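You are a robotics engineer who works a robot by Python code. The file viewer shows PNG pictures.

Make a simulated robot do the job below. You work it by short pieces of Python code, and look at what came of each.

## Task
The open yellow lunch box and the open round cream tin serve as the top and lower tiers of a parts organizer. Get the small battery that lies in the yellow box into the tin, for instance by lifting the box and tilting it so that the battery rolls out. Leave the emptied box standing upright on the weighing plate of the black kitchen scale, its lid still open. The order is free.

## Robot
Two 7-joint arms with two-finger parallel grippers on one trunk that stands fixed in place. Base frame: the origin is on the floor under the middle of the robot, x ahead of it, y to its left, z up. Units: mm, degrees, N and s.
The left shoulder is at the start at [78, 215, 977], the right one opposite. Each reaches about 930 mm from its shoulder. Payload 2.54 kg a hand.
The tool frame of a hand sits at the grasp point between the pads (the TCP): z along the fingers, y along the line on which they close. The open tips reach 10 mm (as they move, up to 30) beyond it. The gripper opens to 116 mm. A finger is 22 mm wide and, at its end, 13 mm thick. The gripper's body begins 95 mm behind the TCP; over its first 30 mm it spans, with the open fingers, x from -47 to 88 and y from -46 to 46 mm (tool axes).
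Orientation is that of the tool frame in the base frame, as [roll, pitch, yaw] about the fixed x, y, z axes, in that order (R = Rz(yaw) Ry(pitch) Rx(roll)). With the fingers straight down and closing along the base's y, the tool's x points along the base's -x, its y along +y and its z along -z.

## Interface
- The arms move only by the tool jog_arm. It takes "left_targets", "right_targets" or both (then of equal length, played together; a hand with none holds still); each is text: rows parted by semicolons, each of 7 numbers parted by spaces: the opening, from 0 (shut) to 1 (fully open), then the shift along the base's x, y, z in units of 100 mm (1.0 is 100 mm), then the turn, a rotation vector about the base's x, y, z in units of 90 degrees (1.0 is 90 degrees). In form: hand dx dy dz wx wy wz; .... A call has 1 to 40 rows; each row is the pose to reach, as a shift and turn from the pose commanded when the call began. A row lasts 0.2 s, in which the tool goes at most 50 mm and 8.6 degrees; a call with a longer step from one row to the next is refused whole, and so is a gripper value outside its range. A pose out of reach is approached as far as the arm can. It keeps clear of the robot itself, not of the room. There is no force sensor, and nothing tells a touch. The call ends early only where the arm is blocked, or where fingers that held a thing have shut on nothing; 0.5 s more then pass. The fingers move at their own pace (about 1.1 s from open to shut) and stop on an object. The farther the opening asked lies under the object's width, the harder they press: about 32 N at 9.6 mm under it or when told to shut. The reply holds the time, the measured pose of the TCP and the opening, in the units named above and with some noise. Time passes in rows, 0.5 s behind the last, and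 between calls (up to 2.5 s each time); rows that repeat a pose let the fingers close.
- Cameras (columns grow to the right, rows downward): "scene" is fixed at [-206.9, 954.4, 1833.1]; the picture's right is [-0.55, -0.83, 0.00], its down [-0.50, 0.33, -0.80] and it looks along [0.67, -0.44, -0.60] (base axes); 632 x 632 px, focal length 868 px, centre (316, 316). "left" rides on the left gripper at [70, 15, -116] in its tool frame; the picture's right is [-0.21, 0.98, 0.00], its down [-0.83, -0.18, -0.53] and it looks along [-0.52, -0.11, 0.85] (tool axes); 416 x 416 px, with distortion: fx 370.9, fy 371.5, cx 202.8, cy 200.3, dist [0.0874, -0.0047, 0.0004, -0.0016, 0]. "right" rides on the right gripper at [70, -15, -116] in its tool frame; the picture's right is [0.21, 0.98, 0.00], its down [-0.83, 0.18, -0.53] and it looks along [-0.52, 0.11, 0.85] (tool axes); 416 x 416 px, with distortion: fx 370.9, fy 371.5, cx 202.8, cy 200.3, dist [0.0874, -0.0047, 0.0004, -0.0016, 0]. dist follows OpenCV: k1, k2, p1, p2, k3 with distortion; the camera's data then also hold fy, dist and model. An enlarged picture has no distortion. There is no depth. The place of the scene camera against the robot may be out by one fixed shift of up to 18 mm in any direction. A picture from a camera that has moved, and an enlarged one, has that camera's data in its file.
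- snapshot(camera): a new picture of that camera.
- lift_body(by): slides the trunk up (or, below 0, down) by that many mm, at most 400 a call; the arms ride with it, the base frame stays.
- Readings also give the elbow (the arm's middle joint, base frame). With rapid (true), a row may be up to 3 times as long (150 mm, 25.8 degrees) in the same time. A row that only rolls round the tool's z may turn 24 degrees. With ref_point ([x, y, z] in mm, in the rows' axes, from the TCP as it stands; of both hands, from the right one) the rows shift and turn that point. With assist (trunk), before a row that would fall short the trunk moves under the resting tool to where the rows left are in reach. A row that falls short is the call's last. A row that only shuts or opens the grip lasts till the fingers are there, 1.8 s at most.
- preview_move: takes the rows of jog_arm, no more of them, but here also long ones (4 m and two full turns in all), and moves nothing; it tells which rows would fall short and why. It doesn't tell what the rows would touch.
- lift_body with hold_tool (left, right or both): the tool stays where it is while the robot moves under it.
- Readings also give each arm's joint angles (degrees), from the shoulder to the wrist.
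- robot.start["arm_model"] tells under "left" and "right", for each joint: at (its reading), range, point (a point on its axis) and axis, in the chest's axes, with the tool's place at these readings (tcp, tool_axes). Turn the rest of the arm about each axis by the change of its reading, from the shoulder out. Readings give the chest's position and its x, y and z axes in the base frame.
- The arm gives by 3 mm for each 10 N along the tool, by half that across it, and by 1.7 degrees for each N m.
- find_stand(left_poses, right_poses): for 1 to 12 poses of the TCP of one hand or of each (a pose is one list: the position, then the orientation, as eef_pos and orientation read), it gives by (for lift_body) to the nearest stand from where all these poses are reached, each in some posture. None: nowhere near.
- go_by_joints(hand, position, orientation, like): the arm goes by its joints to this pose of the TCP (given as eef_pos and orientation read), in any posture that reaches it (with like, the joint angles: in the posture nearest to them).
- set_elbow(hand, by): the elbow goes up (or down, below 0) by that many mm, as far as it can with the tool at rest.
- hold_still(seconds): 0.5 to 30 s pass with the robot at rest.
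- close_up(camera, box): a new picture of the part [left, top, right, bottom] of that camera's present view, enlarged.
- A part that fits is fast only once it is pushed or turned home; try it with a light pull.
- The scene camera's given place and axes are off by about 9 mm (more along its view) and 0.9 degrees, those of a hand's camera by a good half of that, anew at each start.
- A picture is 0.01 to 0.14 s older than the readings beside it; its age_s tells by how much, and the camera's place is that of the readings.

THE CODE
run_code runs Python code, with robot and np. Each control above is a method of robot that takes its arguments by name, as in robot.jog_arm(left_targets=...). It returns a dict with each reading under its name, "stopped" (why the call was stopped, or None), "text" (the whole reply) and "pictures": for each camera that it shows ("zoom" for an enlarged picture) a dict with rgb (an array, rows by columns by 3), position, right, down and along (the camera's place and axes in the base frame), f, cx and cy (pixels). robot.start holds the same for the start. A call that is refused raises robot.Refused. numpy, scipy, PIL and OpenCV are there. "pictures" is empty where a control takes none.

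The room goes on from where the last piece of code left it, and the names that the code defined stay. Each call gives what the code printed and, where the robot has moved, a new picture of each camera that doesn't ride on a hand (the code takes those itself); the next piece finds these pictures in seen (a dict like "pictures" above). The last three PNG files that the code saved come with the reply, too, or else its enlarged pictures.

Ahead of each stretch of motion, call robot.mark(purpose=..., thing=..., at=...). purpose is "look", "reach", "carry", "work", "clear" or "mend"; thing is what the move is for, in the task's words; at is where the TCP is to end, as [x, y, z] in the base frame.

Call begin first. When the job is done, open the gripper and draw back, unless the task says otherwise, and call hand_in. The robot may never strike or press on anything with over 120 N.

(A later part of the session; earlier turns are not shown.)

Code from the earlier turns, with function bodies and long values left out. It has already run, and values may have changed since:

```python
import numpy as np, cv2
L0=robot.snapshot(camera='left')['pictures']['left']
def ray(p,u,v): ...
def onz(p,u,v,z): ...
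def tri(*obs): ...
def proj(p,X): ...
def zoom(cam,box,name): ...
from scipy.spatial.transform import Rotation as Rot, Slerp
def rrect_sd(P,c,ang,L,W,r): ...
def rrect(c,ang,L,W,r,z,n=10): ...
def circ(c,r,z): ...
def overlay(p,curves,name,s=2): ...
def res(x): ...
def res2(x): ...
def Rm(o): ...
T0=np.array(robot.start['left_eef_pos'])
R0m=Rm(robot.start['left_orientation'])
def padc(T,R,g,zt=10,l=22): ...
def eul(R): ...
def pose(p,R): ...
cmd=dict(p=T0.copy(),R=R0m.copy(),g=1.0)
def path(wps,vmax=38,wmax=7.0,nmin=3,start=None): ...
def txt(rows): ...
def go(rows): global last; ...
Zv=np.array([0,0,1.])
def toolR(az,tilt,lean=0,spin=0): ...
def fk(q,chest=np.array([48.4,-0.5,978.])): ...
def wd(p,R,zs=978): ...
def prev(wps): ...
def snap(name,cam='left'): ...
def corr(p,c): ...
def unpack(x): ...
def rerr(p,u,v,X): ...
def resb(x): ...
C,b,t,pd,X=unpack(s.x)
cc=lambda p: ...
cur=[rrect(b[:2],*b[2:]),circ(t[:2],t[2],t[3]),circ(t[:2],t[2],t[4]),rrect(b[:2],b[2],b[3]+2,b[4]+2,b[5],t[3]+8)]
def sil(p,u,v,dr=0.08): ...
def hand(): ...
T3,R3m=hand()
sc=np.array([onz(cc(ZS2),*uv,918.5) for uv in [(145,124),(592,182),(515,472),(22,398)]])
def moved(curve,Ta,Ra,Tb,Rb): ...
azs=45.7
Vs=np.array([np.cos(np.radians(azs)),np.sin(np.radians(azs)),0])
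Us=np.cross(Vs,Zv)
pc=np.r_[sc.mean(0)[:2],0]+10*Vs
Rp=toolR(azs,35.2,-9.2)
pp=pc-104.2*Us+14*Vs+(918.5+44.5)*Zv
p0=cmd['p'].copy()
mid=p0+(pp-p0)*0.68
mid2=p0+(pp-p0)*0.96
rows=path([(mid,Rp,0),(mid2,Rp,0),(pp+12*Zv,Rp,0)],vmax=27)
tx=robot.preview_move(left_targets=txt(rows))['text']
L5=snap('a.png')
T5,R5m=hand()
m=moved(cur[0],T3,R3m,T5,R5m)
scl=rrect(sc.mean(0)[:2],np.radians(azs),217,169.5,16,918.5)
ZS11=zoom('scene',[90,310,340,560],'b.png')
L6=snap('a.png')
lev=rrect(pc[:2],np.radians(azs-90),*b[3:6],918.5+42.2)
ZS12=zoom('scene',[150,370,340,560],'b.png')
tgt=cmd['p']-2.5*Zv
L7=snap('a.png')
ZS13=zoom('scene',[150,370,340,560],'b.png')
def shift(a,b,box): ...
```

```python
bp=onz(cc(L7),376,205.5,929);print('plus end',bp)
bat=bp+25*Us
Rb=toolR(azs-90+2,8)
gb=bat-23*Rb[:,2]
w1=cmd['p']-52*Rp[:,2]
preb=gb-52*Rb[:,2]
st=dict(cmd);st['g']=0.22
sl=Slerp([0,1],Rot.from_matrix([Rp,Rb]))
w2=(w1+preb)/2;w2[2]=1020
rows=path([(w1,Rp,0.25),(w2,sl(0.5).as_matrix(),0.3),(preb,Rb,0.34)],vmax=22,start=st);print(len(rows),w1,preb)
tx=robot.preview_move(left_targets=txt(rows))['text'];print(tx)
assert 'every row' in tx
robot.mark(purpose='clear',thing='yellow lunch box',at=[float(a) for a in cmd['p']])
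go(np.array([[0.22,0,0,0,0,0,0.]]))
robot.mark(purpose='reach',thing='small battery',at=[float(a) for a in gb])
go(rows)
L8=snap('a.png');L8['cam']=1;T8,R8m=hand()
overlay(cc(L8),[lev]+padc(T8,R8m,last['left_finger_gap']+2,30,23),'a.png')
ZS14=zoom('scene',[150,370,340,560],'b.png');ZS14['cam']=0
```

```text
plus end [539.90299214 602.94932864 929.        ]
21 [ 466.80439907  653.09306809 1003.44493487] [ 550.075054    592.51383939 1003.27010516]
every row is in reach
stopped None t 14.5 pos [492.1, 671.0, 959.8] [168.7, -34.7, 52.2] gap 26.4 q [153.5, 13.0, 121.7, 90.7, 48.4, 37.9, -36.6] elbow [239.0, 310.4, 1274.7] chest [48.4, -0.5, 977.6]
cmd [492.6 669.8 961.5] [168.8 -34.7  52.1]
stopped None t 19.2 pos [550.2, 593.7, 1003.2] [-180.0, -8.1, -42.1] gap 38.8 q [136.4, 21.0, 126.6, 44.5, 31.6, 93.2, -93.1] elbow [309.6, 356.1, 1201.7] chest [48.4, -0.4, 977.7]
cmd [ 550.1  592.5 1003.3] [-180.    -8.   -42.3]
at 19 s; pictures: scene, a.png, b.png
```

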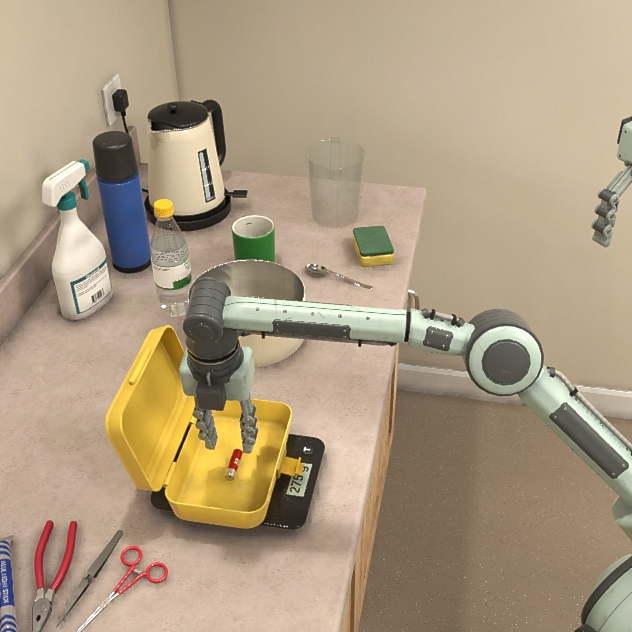

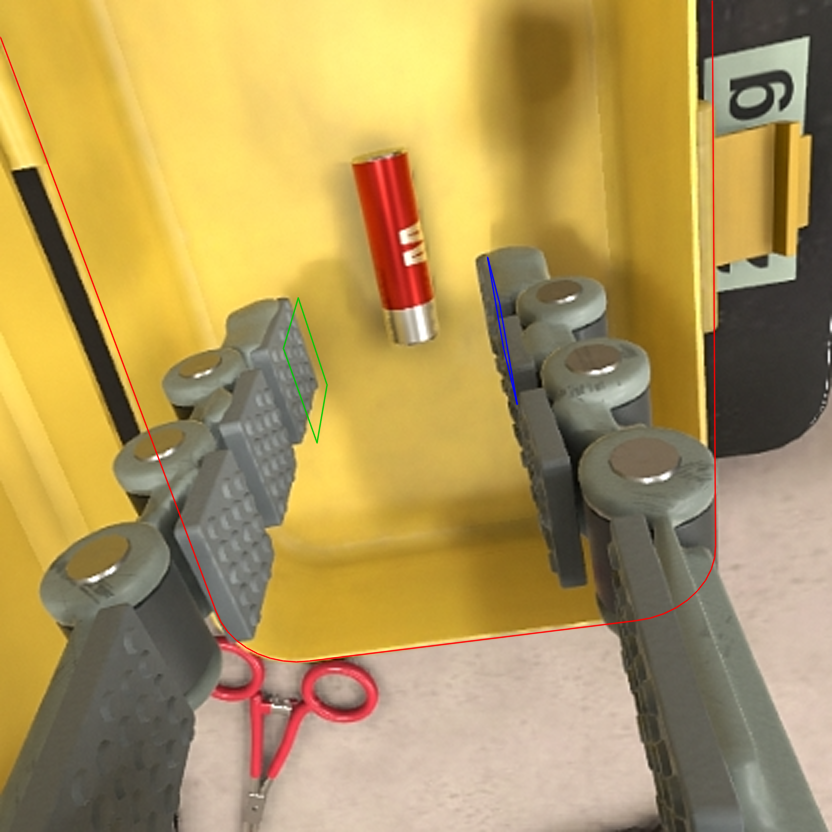

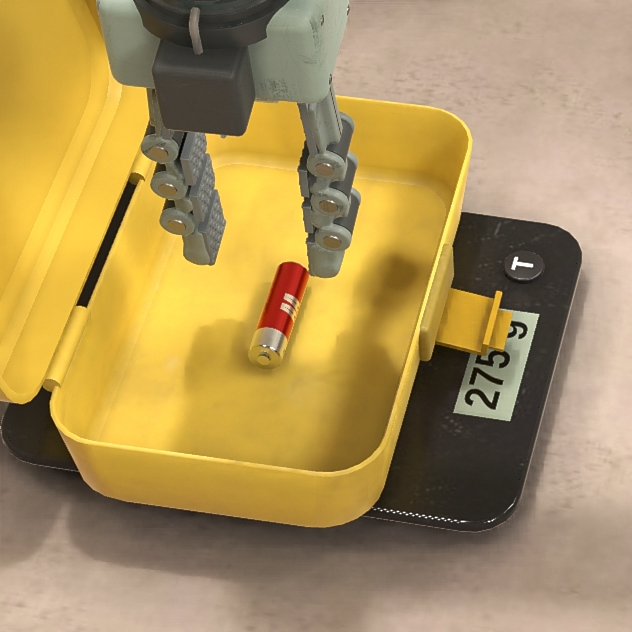

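```python
def avgcam(p,n=6):
    ps=[robot.snapshot(camera='left') for _ in range(n)]
    q=dict(p);q['cam']=1
    for k in ('position','right','down','along'): q[k]=np.mean([r['pictures']['left'][k] for r in ps],0)
    print('cam sd',np.std([r['pictures']['left']['position'] for r in ps],0).round(2),list(ps[0].keys()))
    return q
ZL9=avgcam(zoom('left',[120,60,280,220],'a.png'))
Mc=lambda p:np.stack([p['right'],p['down'],p['along']],1)
Mt=R0m.T@Mc(L0);ct=R0m.T@(L0['position']-T0);print(ct)
Rn=Mc(ZL9)@Mt.T;print('tcp from cam',ZL9['position']-Rn@ct,eul(Rn))
ZS15=zoom('scene',[195,425,275,505],'b.png');ZS15['cam']=0
print(tri((cc(L8),206.3,169),(cc(ZS14),265,354)),tri((cc(L8),190.5,79),(cc(ZS14),293,274)))
```

```text
cam sd [0. 0. 0.] ['stopped', 'text', 'taken', 'pictures']
[  69.89691154   16.60316994 -116.39336968]
tcp from cam [ 552.21169028  594.70413879 1004.023471  ] [179.9995181   -8.10262764 -42.28661501]
(array([540.7, 603.6, 930.2]), [1.6, 1.6]) (array([575.3, 570.2, 927.9]), [0.8, 0.8])
at 19 s; pictures: a.png, b.png
```

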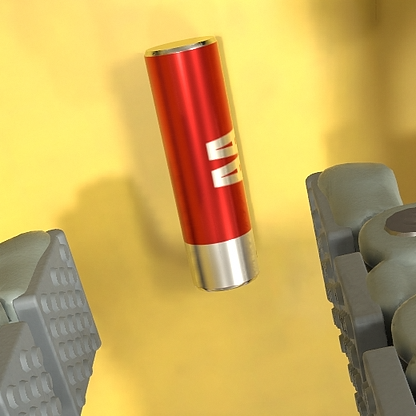

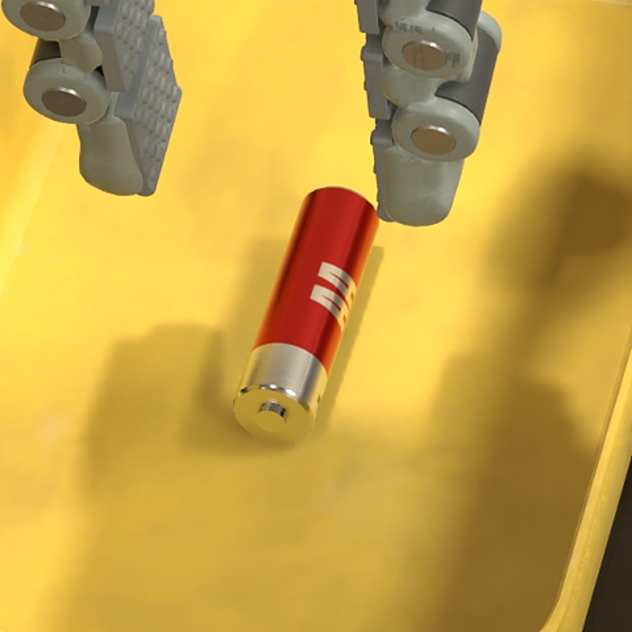

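```python
e1=onz(cc(ZL9),181,50,928.7);e2=onz(cc(ZL9),225,283,928.7);print(e1,e2,np.linalg.norm(e1-e2),np.degrees(np.arctan2(*(e1-e2)[1::-1])))
f1=onz(cc(ZS15),341,214,928.7);f2=onz(cc(ZS15),275,411,928.7);print(f1,f2,np.degrees(np.arctan2(*(f1-f2)[1::-1])))
bat=(e1+e2+f1+f2)/4;print(bat)
Rb=toolR(-44,8)
gb=bat-25*Rb[:,2]
rows=path([(gb,Rb,0.28)],vmax=16)
robot.mark(purpose='reach',thing='small battery',at=[float(a) for a in gb])
go(rows)
L9=snap('a.png');L9['cam']=1
ZS16=zoom('scene',[195,395,325,525],'b.png');ZS16['cam']=0
```

```text
[576.06855614 571.18977164 928.7       ] [540.90723541 605.62587038 928.7       ] 49.215478983161354 -44.402985697674524
[574.51201639 569.5334993  928.7       ] [539.84534178 602.20499927 928.7       ] -43.302869765473474
[557.83328743 587.13853515 928.7       ]
stopped None t 20.8 pos [555.7, 590.1, 954.2] [179.9, -8.1, -44.2] gap 32.1 q [133.9, 19.3, 126.5, 51.5, 34.5, 87.1, -98.0] elbow [321.1, 347.1, 1193.9] chest [48.4, -0.5, 978.0]
cmd [555.3 589.6 953.5] [180.  -8. -44.]
at 21 s; pictures: scene, a.png, b.png
```

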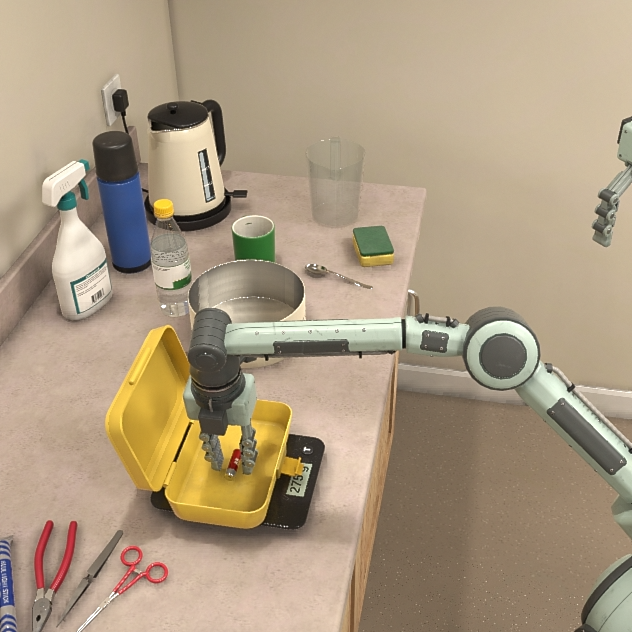

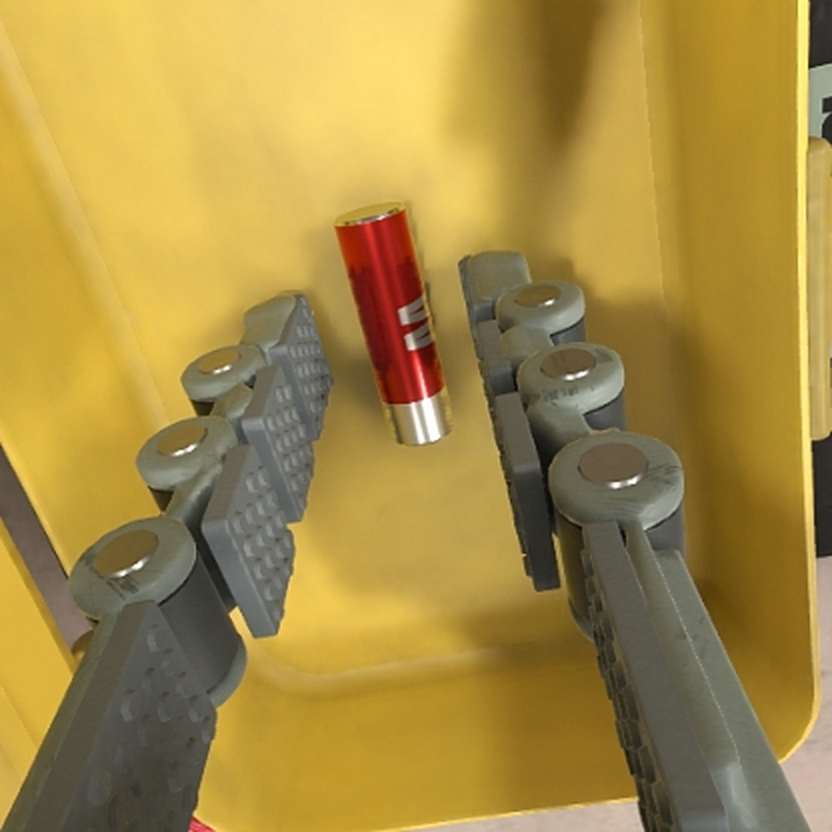

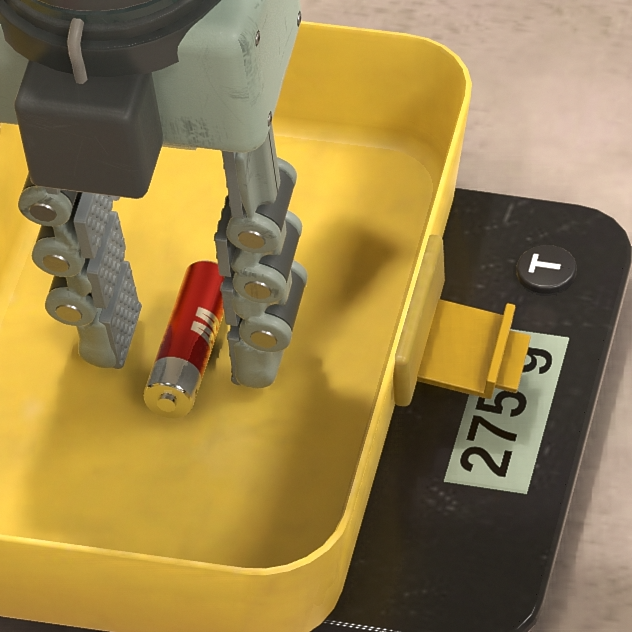

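```python
print('tip -x',tri((cc(ZS16),121,367),(cc(L9),166.5,189)),'tip +x',tri((cc(ZS16),141,313),(cc(L9),151.5,146)))
print('bat+',tri((cc(ZS16),169,394),(cc(L9),211,217)),'bat-',tri((cc(ZS16),207,279),(cc(L9),185,109.5)))
```

```text
tip -x (array([563.7, 605.6, 922.3]), [0.1, 0.1]) tip +x (array([579.1, 591.3, 922.8]), [0.7, 0.7])
bat+ (array([540.7, 602.4, 930.1]), [0.6, 0.6]) bat- (array([575.8, 569.9, 927.1]), [0.0, 0.0])
at 21 s; pictures: none, as the robot has not moved
```

```python
robot.mark(purpose='reach',thing='small battery',at=[float(a) for a in gb])
go(np.array([[0.05,0,0,0,0,0,0.]]))
L10=snap('a.png');L10['cam']=1;T10,R10m=hand()
ZS17=zoom('scene',[195,395,325,525],'b.png');ZS17['cam']=0
Rt=toolR(5,26)
bt=np.array([815,399,917.])
pt=bt-25*Rt[:,2]
sl=Slerp([0,1],Rot.from_matrix([Rb,Rt]));S=lambda a:sl(a).as_matrix()
wps=[(gb+[0,0,55],S(0.03),0.05),([640,500,1045],S(0.55),0.05),([765,408,1040],Rt,0.05),(pt+[-10,0,50],Rt,0.05),(pt+10*Zv,Rt,0.05)]
rows=path(wps,vmax=33);print(len(rows),[wd(cmd['p']+r[1:4],Rot.from_rotvec(r[4:],degrees=True).as_matrix()@cmd['R']) for r in rows])
print(robot.preview_move(left_targets=txt(rows))['text'])
for r in rows:
    R=Rot.from_rotvec(r[4:],degrees=True).as_matrix()@cmd['R'];B=cmd['p']+r[1:4]+25*R[:,2];K=cmd['p']+r[1:4]+R@[-47,0,-95]
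    print(B.round(0),round(np.linalg.norm(B[:2]-t[:2])),K.round(0),round(np.linalg.norm(K[:2]-t[:2])))
```

```text
stopped None t 21.6 pos [555.7, 590.2, 954.2] [179.9, -8.1, -44.2] gap 14.2 q [133.9, 19.3, 126.5, 51.5, 34.4, 87.1, -98.0] elbow [321.1, 347.1, 1193.9] chest [48.4, -0.5, 978.0]
cmd [555.3 589.6 953.5] [180.  -8. -44.]
17 [641, 647, 655, 657, 654, 649, 644, 643, 644, 648, 656, 667, 676, 675, 675, 673, 672]
every row is in reach
[558. 587. 938.] 335 [ 512.  631. 1051.] 398
[558. 587. 957.] 335 [ 512.  631. 1069.] 398
[558. 587. 979.] 335 [ 511.  630. 1091.] 398
[563. 582. 994.] 327 [ 513.  623. 1105.] 393
[ 583.  561. 1007.] 300 [ 524.  598. 1115.] 370
[ 611.  533. 1016.] 262 [ 542.  563. 1120.] 337
[ 639.  506. 1021.] 224 [ 562.  529. 1122.] 303
[ 664.  485. 1021.] 192 [ 581.  502. 1119.] 275
[ 691.  464. 1021.] 158 [ 604.  473. 1116.] 244
[ 720.  443. 1021.] 124 [ 629.  444. 1112.] 213
[ 747.  425. 1020.] 93 [ 653.  420. 1108.] 185
[ 770.  412. 1018.] 68 [ 676.  404. 1106.] 162
[ 788.  404. 1006.] 49 [ 694.  395. 1093.] 144
[803. 399. 973.] 35 [ 709.  391. 1060.] 129
[810. 399. 950.] 27 [ 716.  391. 1038.] 122
[814. 399. 935.] 24 [ 719.  391. 1022.] 119
[815. 399. 927.] 23 [ 721.  391. 1014.] 117
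at 22 s; pictures: scene, a.png, b.png
```

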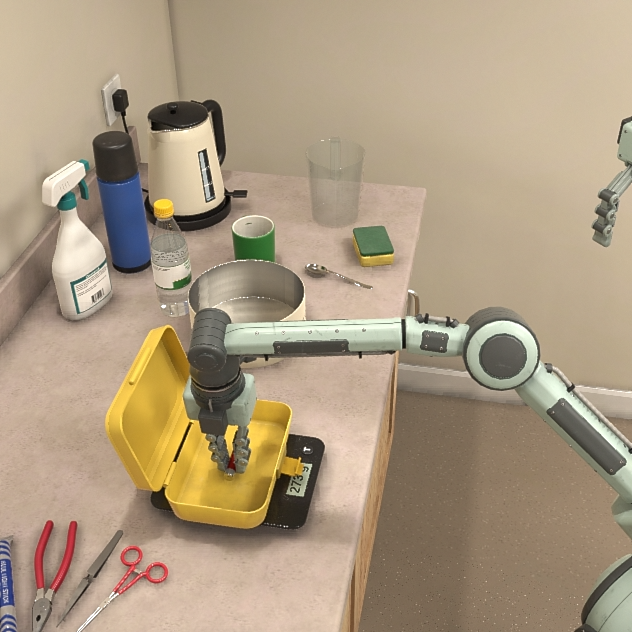

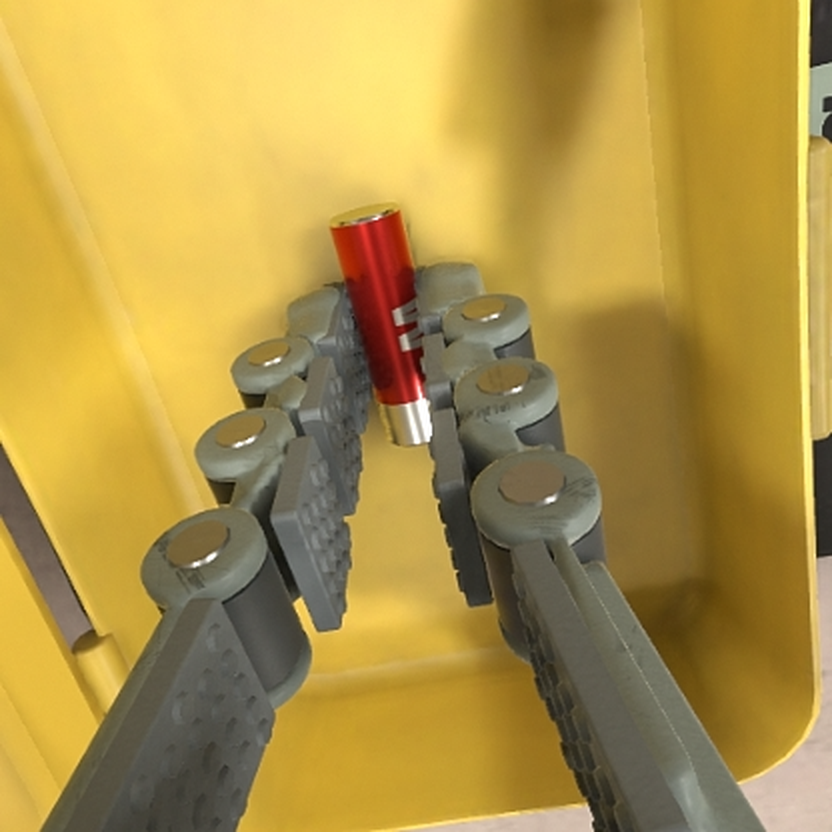

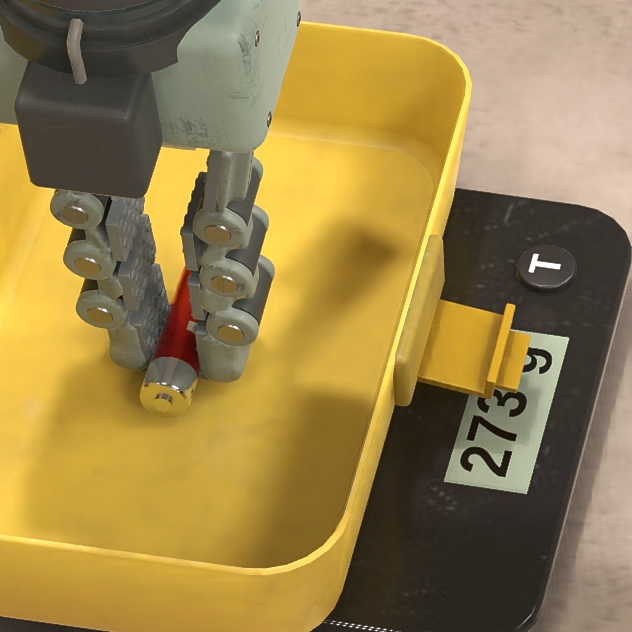

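```python
robot.mark(purpose='carry',thing='small battery',at=[float(a) for a in pt])
go(rows)
L11=snap('a.png');L11['cam']=1;T11,R11m=hand()
overlay(cc(L11),[circ(t[:2],t[2],984),circ(t[:2],t[2]-1,902)],'a.png')
ZS18=zoom('scene',[170,210,330,370],'b.png');ZS18['cam']=0
overlay(cc(ZS18),[circ(t[:2],t[2],984),circ(t[:2],t[2]-1,902)],'b.png',1.4)
```

```text
stopped None t 25.4 pos [805.1, 399.2, 949.8] [179.9, -25.9, 4.8] gap 14.2 q [115.9, 1.8, 124.9, 33.0, 57.7, 70.7, -25.0] elbow [396.8, 240.7, 1121.8] chest [48.5, -0.5, 978.0]
cmd [804.1 398.  949.5] [180. -26.   5.]
at 25 s; pictures: scene, a.png, b.png
```

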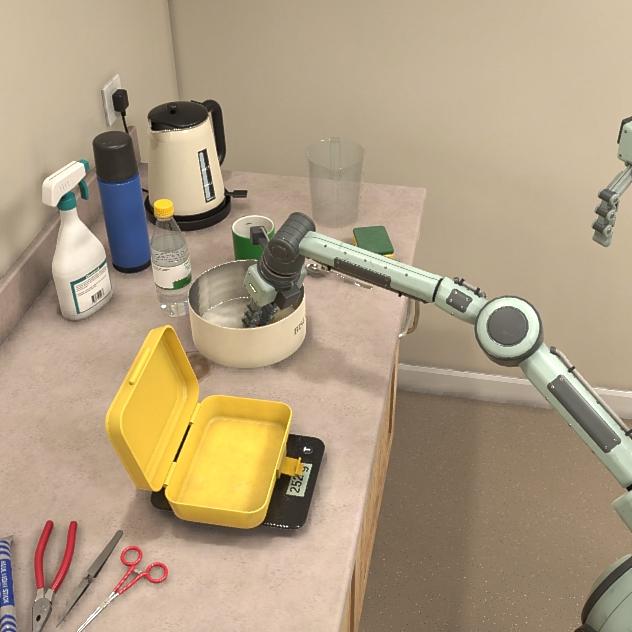

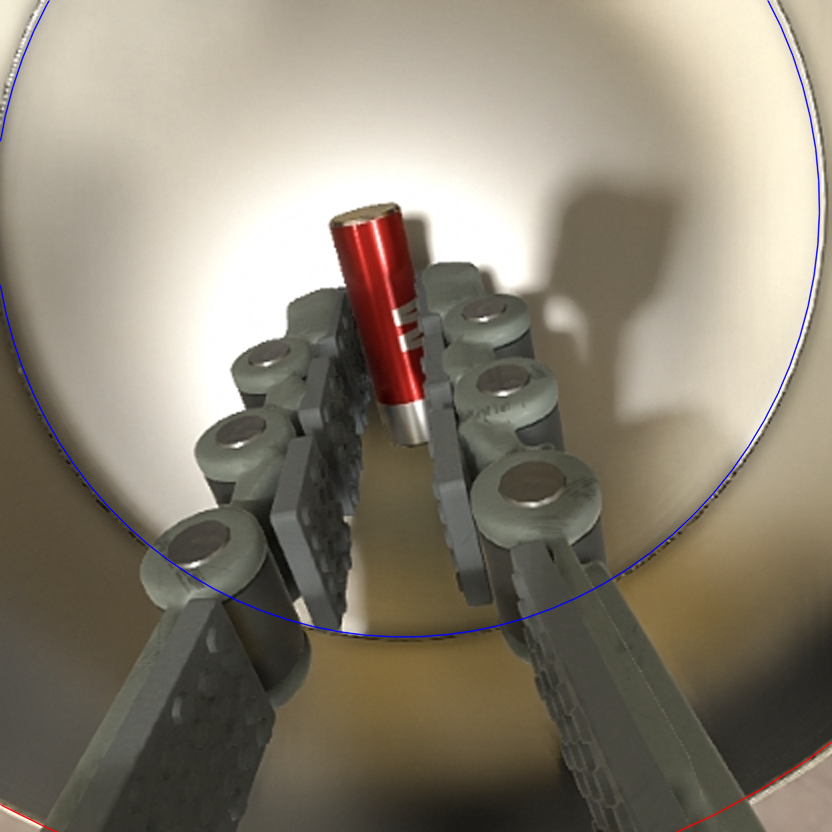

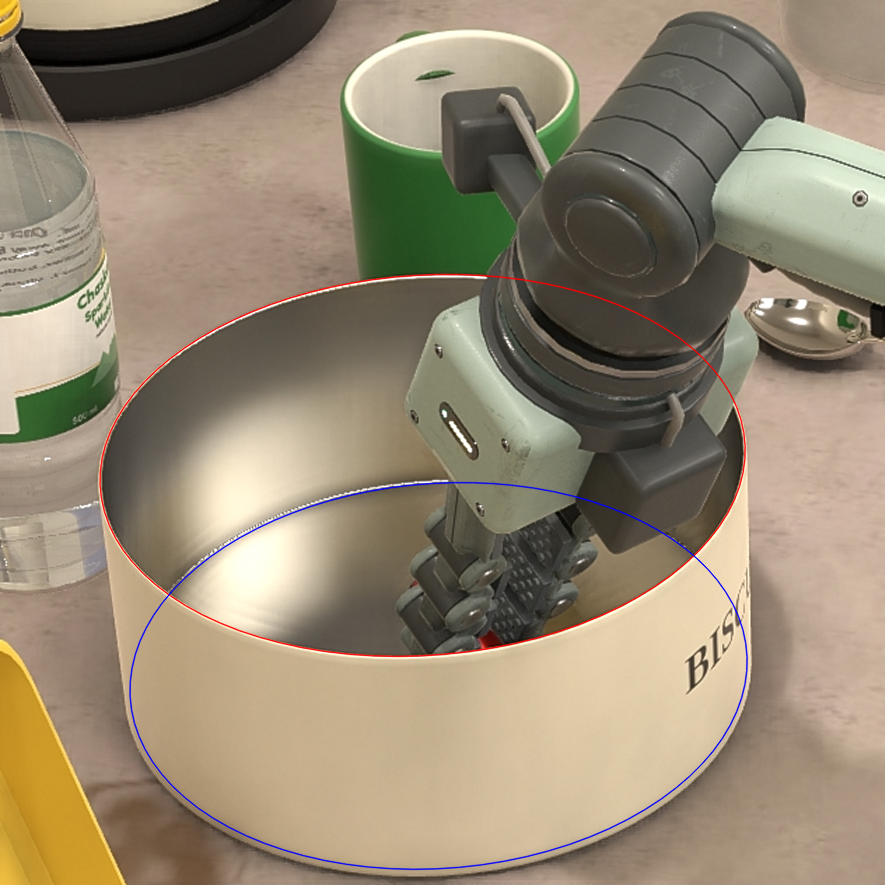

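```python
tgt=cmd['p']-8.5*Zv
robot.mark(purpose='carry',thing='small battery',at=[float(a) for a in tgt])
go(path([(tgt,Rt,0.05)],vmax=5))
robot.mark(purpose='clear',thing='small battery',at=[float(a) for a in tgt])
go(np.array([[0.28,0,0,0,0,0,0.]]))
L12=snap('a.png')
end=np.array([640,350,1150.])
rows=path([(cmd['p']+[-25,-3,100],Rt,0.35),(end,toolR(8,26),1.0)],vmax=35)
print(rows.round(2));print(robot.preview_move(left_targets=txt(rows))['text'])
```

```text
stopped None t 26.3 pos [804.6, 397.3, 942.6] [-179.9, -26.0, 4.6] gap 14.2 q [115.9, 1.1, 125.2, 35.0, 58.1, 69.6, -25.9] elbow [394.4, 237.3, 1117.6] chest [48.2, -0.7, 978.1]
cmd [804.1 398.  941. ] [180. -26.   5.]
stopped None t 27.0 pos [804.0, 397.5, 940.1] [-179.9, -26.0, 4.6] gap 32.7 q [115.7, 1.2, 125.2, 34.8, 58.1, 69.6, -25.9] elbow [395.8, 237.5, 1115.5] chest [48.4, -0.5, 978.0]
cmd [804.1 398.  941. ] [180. -26.   5.]
[[   0.28   -0.82   -0.04   11.19    0.     -0.      0.  ]
 [   0.29   -3.88   -0.33   33.06    0.     -0.      0.  ]
 [   0.31  -11.33   -1.2    63.84    0.     -0.      0.  ]
 [   0.35  -24.59   -2.94   99.12    0.     -0.      0.  ]
 [   0.42  -42.99   -7.03  129.14    0.     -0.      0.18]
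 [   0.54  -69.39  -15.11  156.76    0.     -0.      0.7 ]
 [   0.7  -102.84  -26.47  181.04    0.     -0.      1.49]
 [   0.84 -131.96  -36.69  196.45    0.     -0.      2.2 ]
 [   0.95 -153.07  -44.15  205.18    0.     -0.      2.73]
 [   1.   -164.08  -48.04  209.03    0.     -0.      3.  ]]
every row is in reach
at 27 s; pictures: scene, a.png
```

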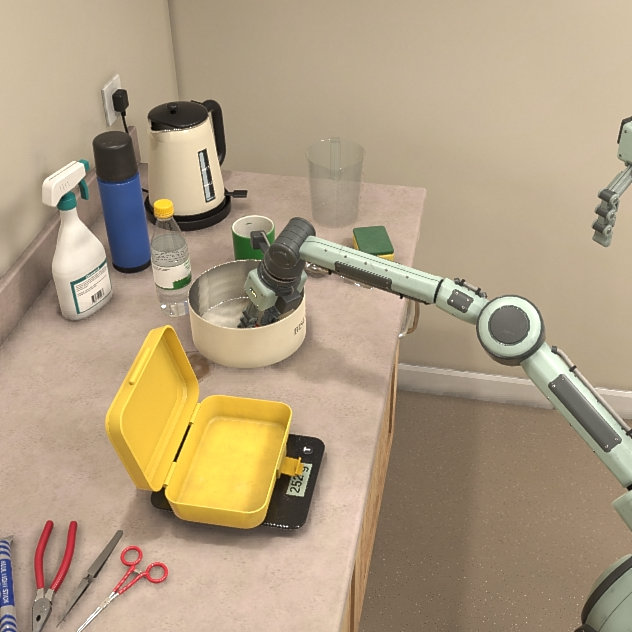

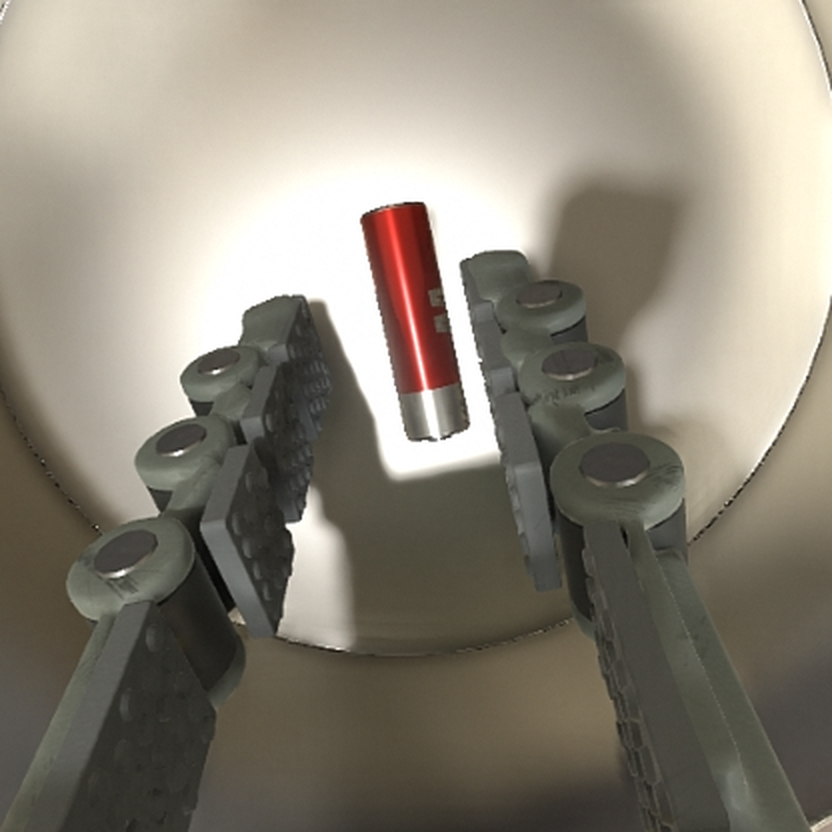

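```python
robot.mark(purpose='clear',thing='small battery',at=[float(a) for a in end])
go(rows)
L13=snap('a.png')
ZS19=zoom('scene',[70,230,390,550],'b.png');ZS19['cam']=0
overlay(cc(ZS19),[circ(t[:2],t[2],984),scl],'b.png',1.5)
```

```text
stopped None t 29.8 pos [639.8, 351.4, 1150.8] [-180.0, -26.1, 8.0] gap 115.6 q [144.4, -15.5, 118.9, 62.3, 53.7, 84.3, -31.3] elbow [286.6, 138.0, 1250.8] chest [48.9, -0.9, 977.9]
cmd [ 640.  350. 1150.] [180. -26.   8.]
at 30 s; pictures: scene, a.png, b.png
```

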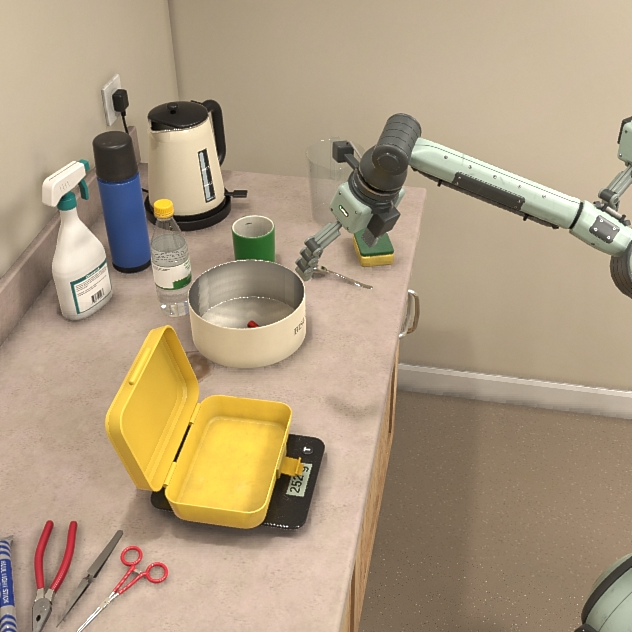

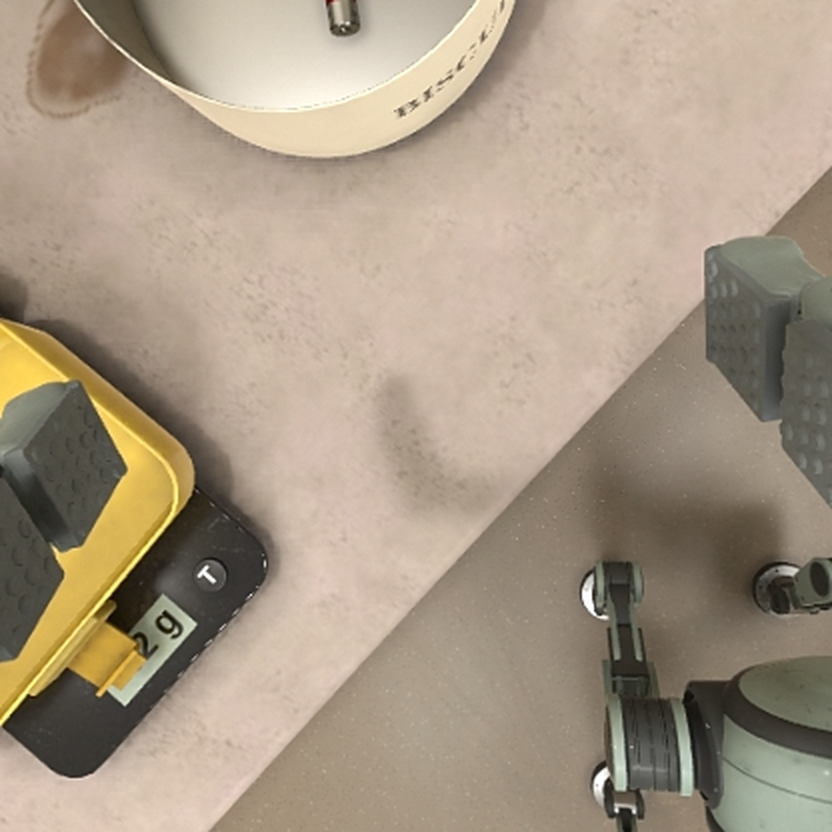

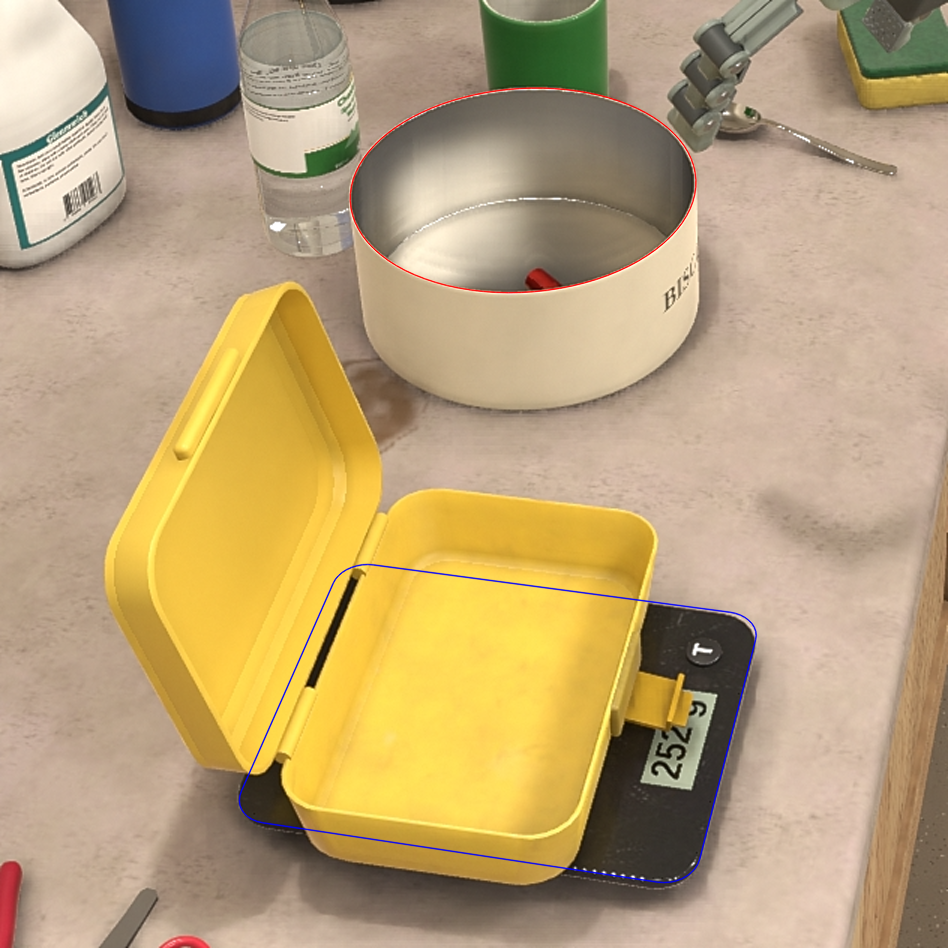

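Request:
hand_in()

```text
Handed in.
```

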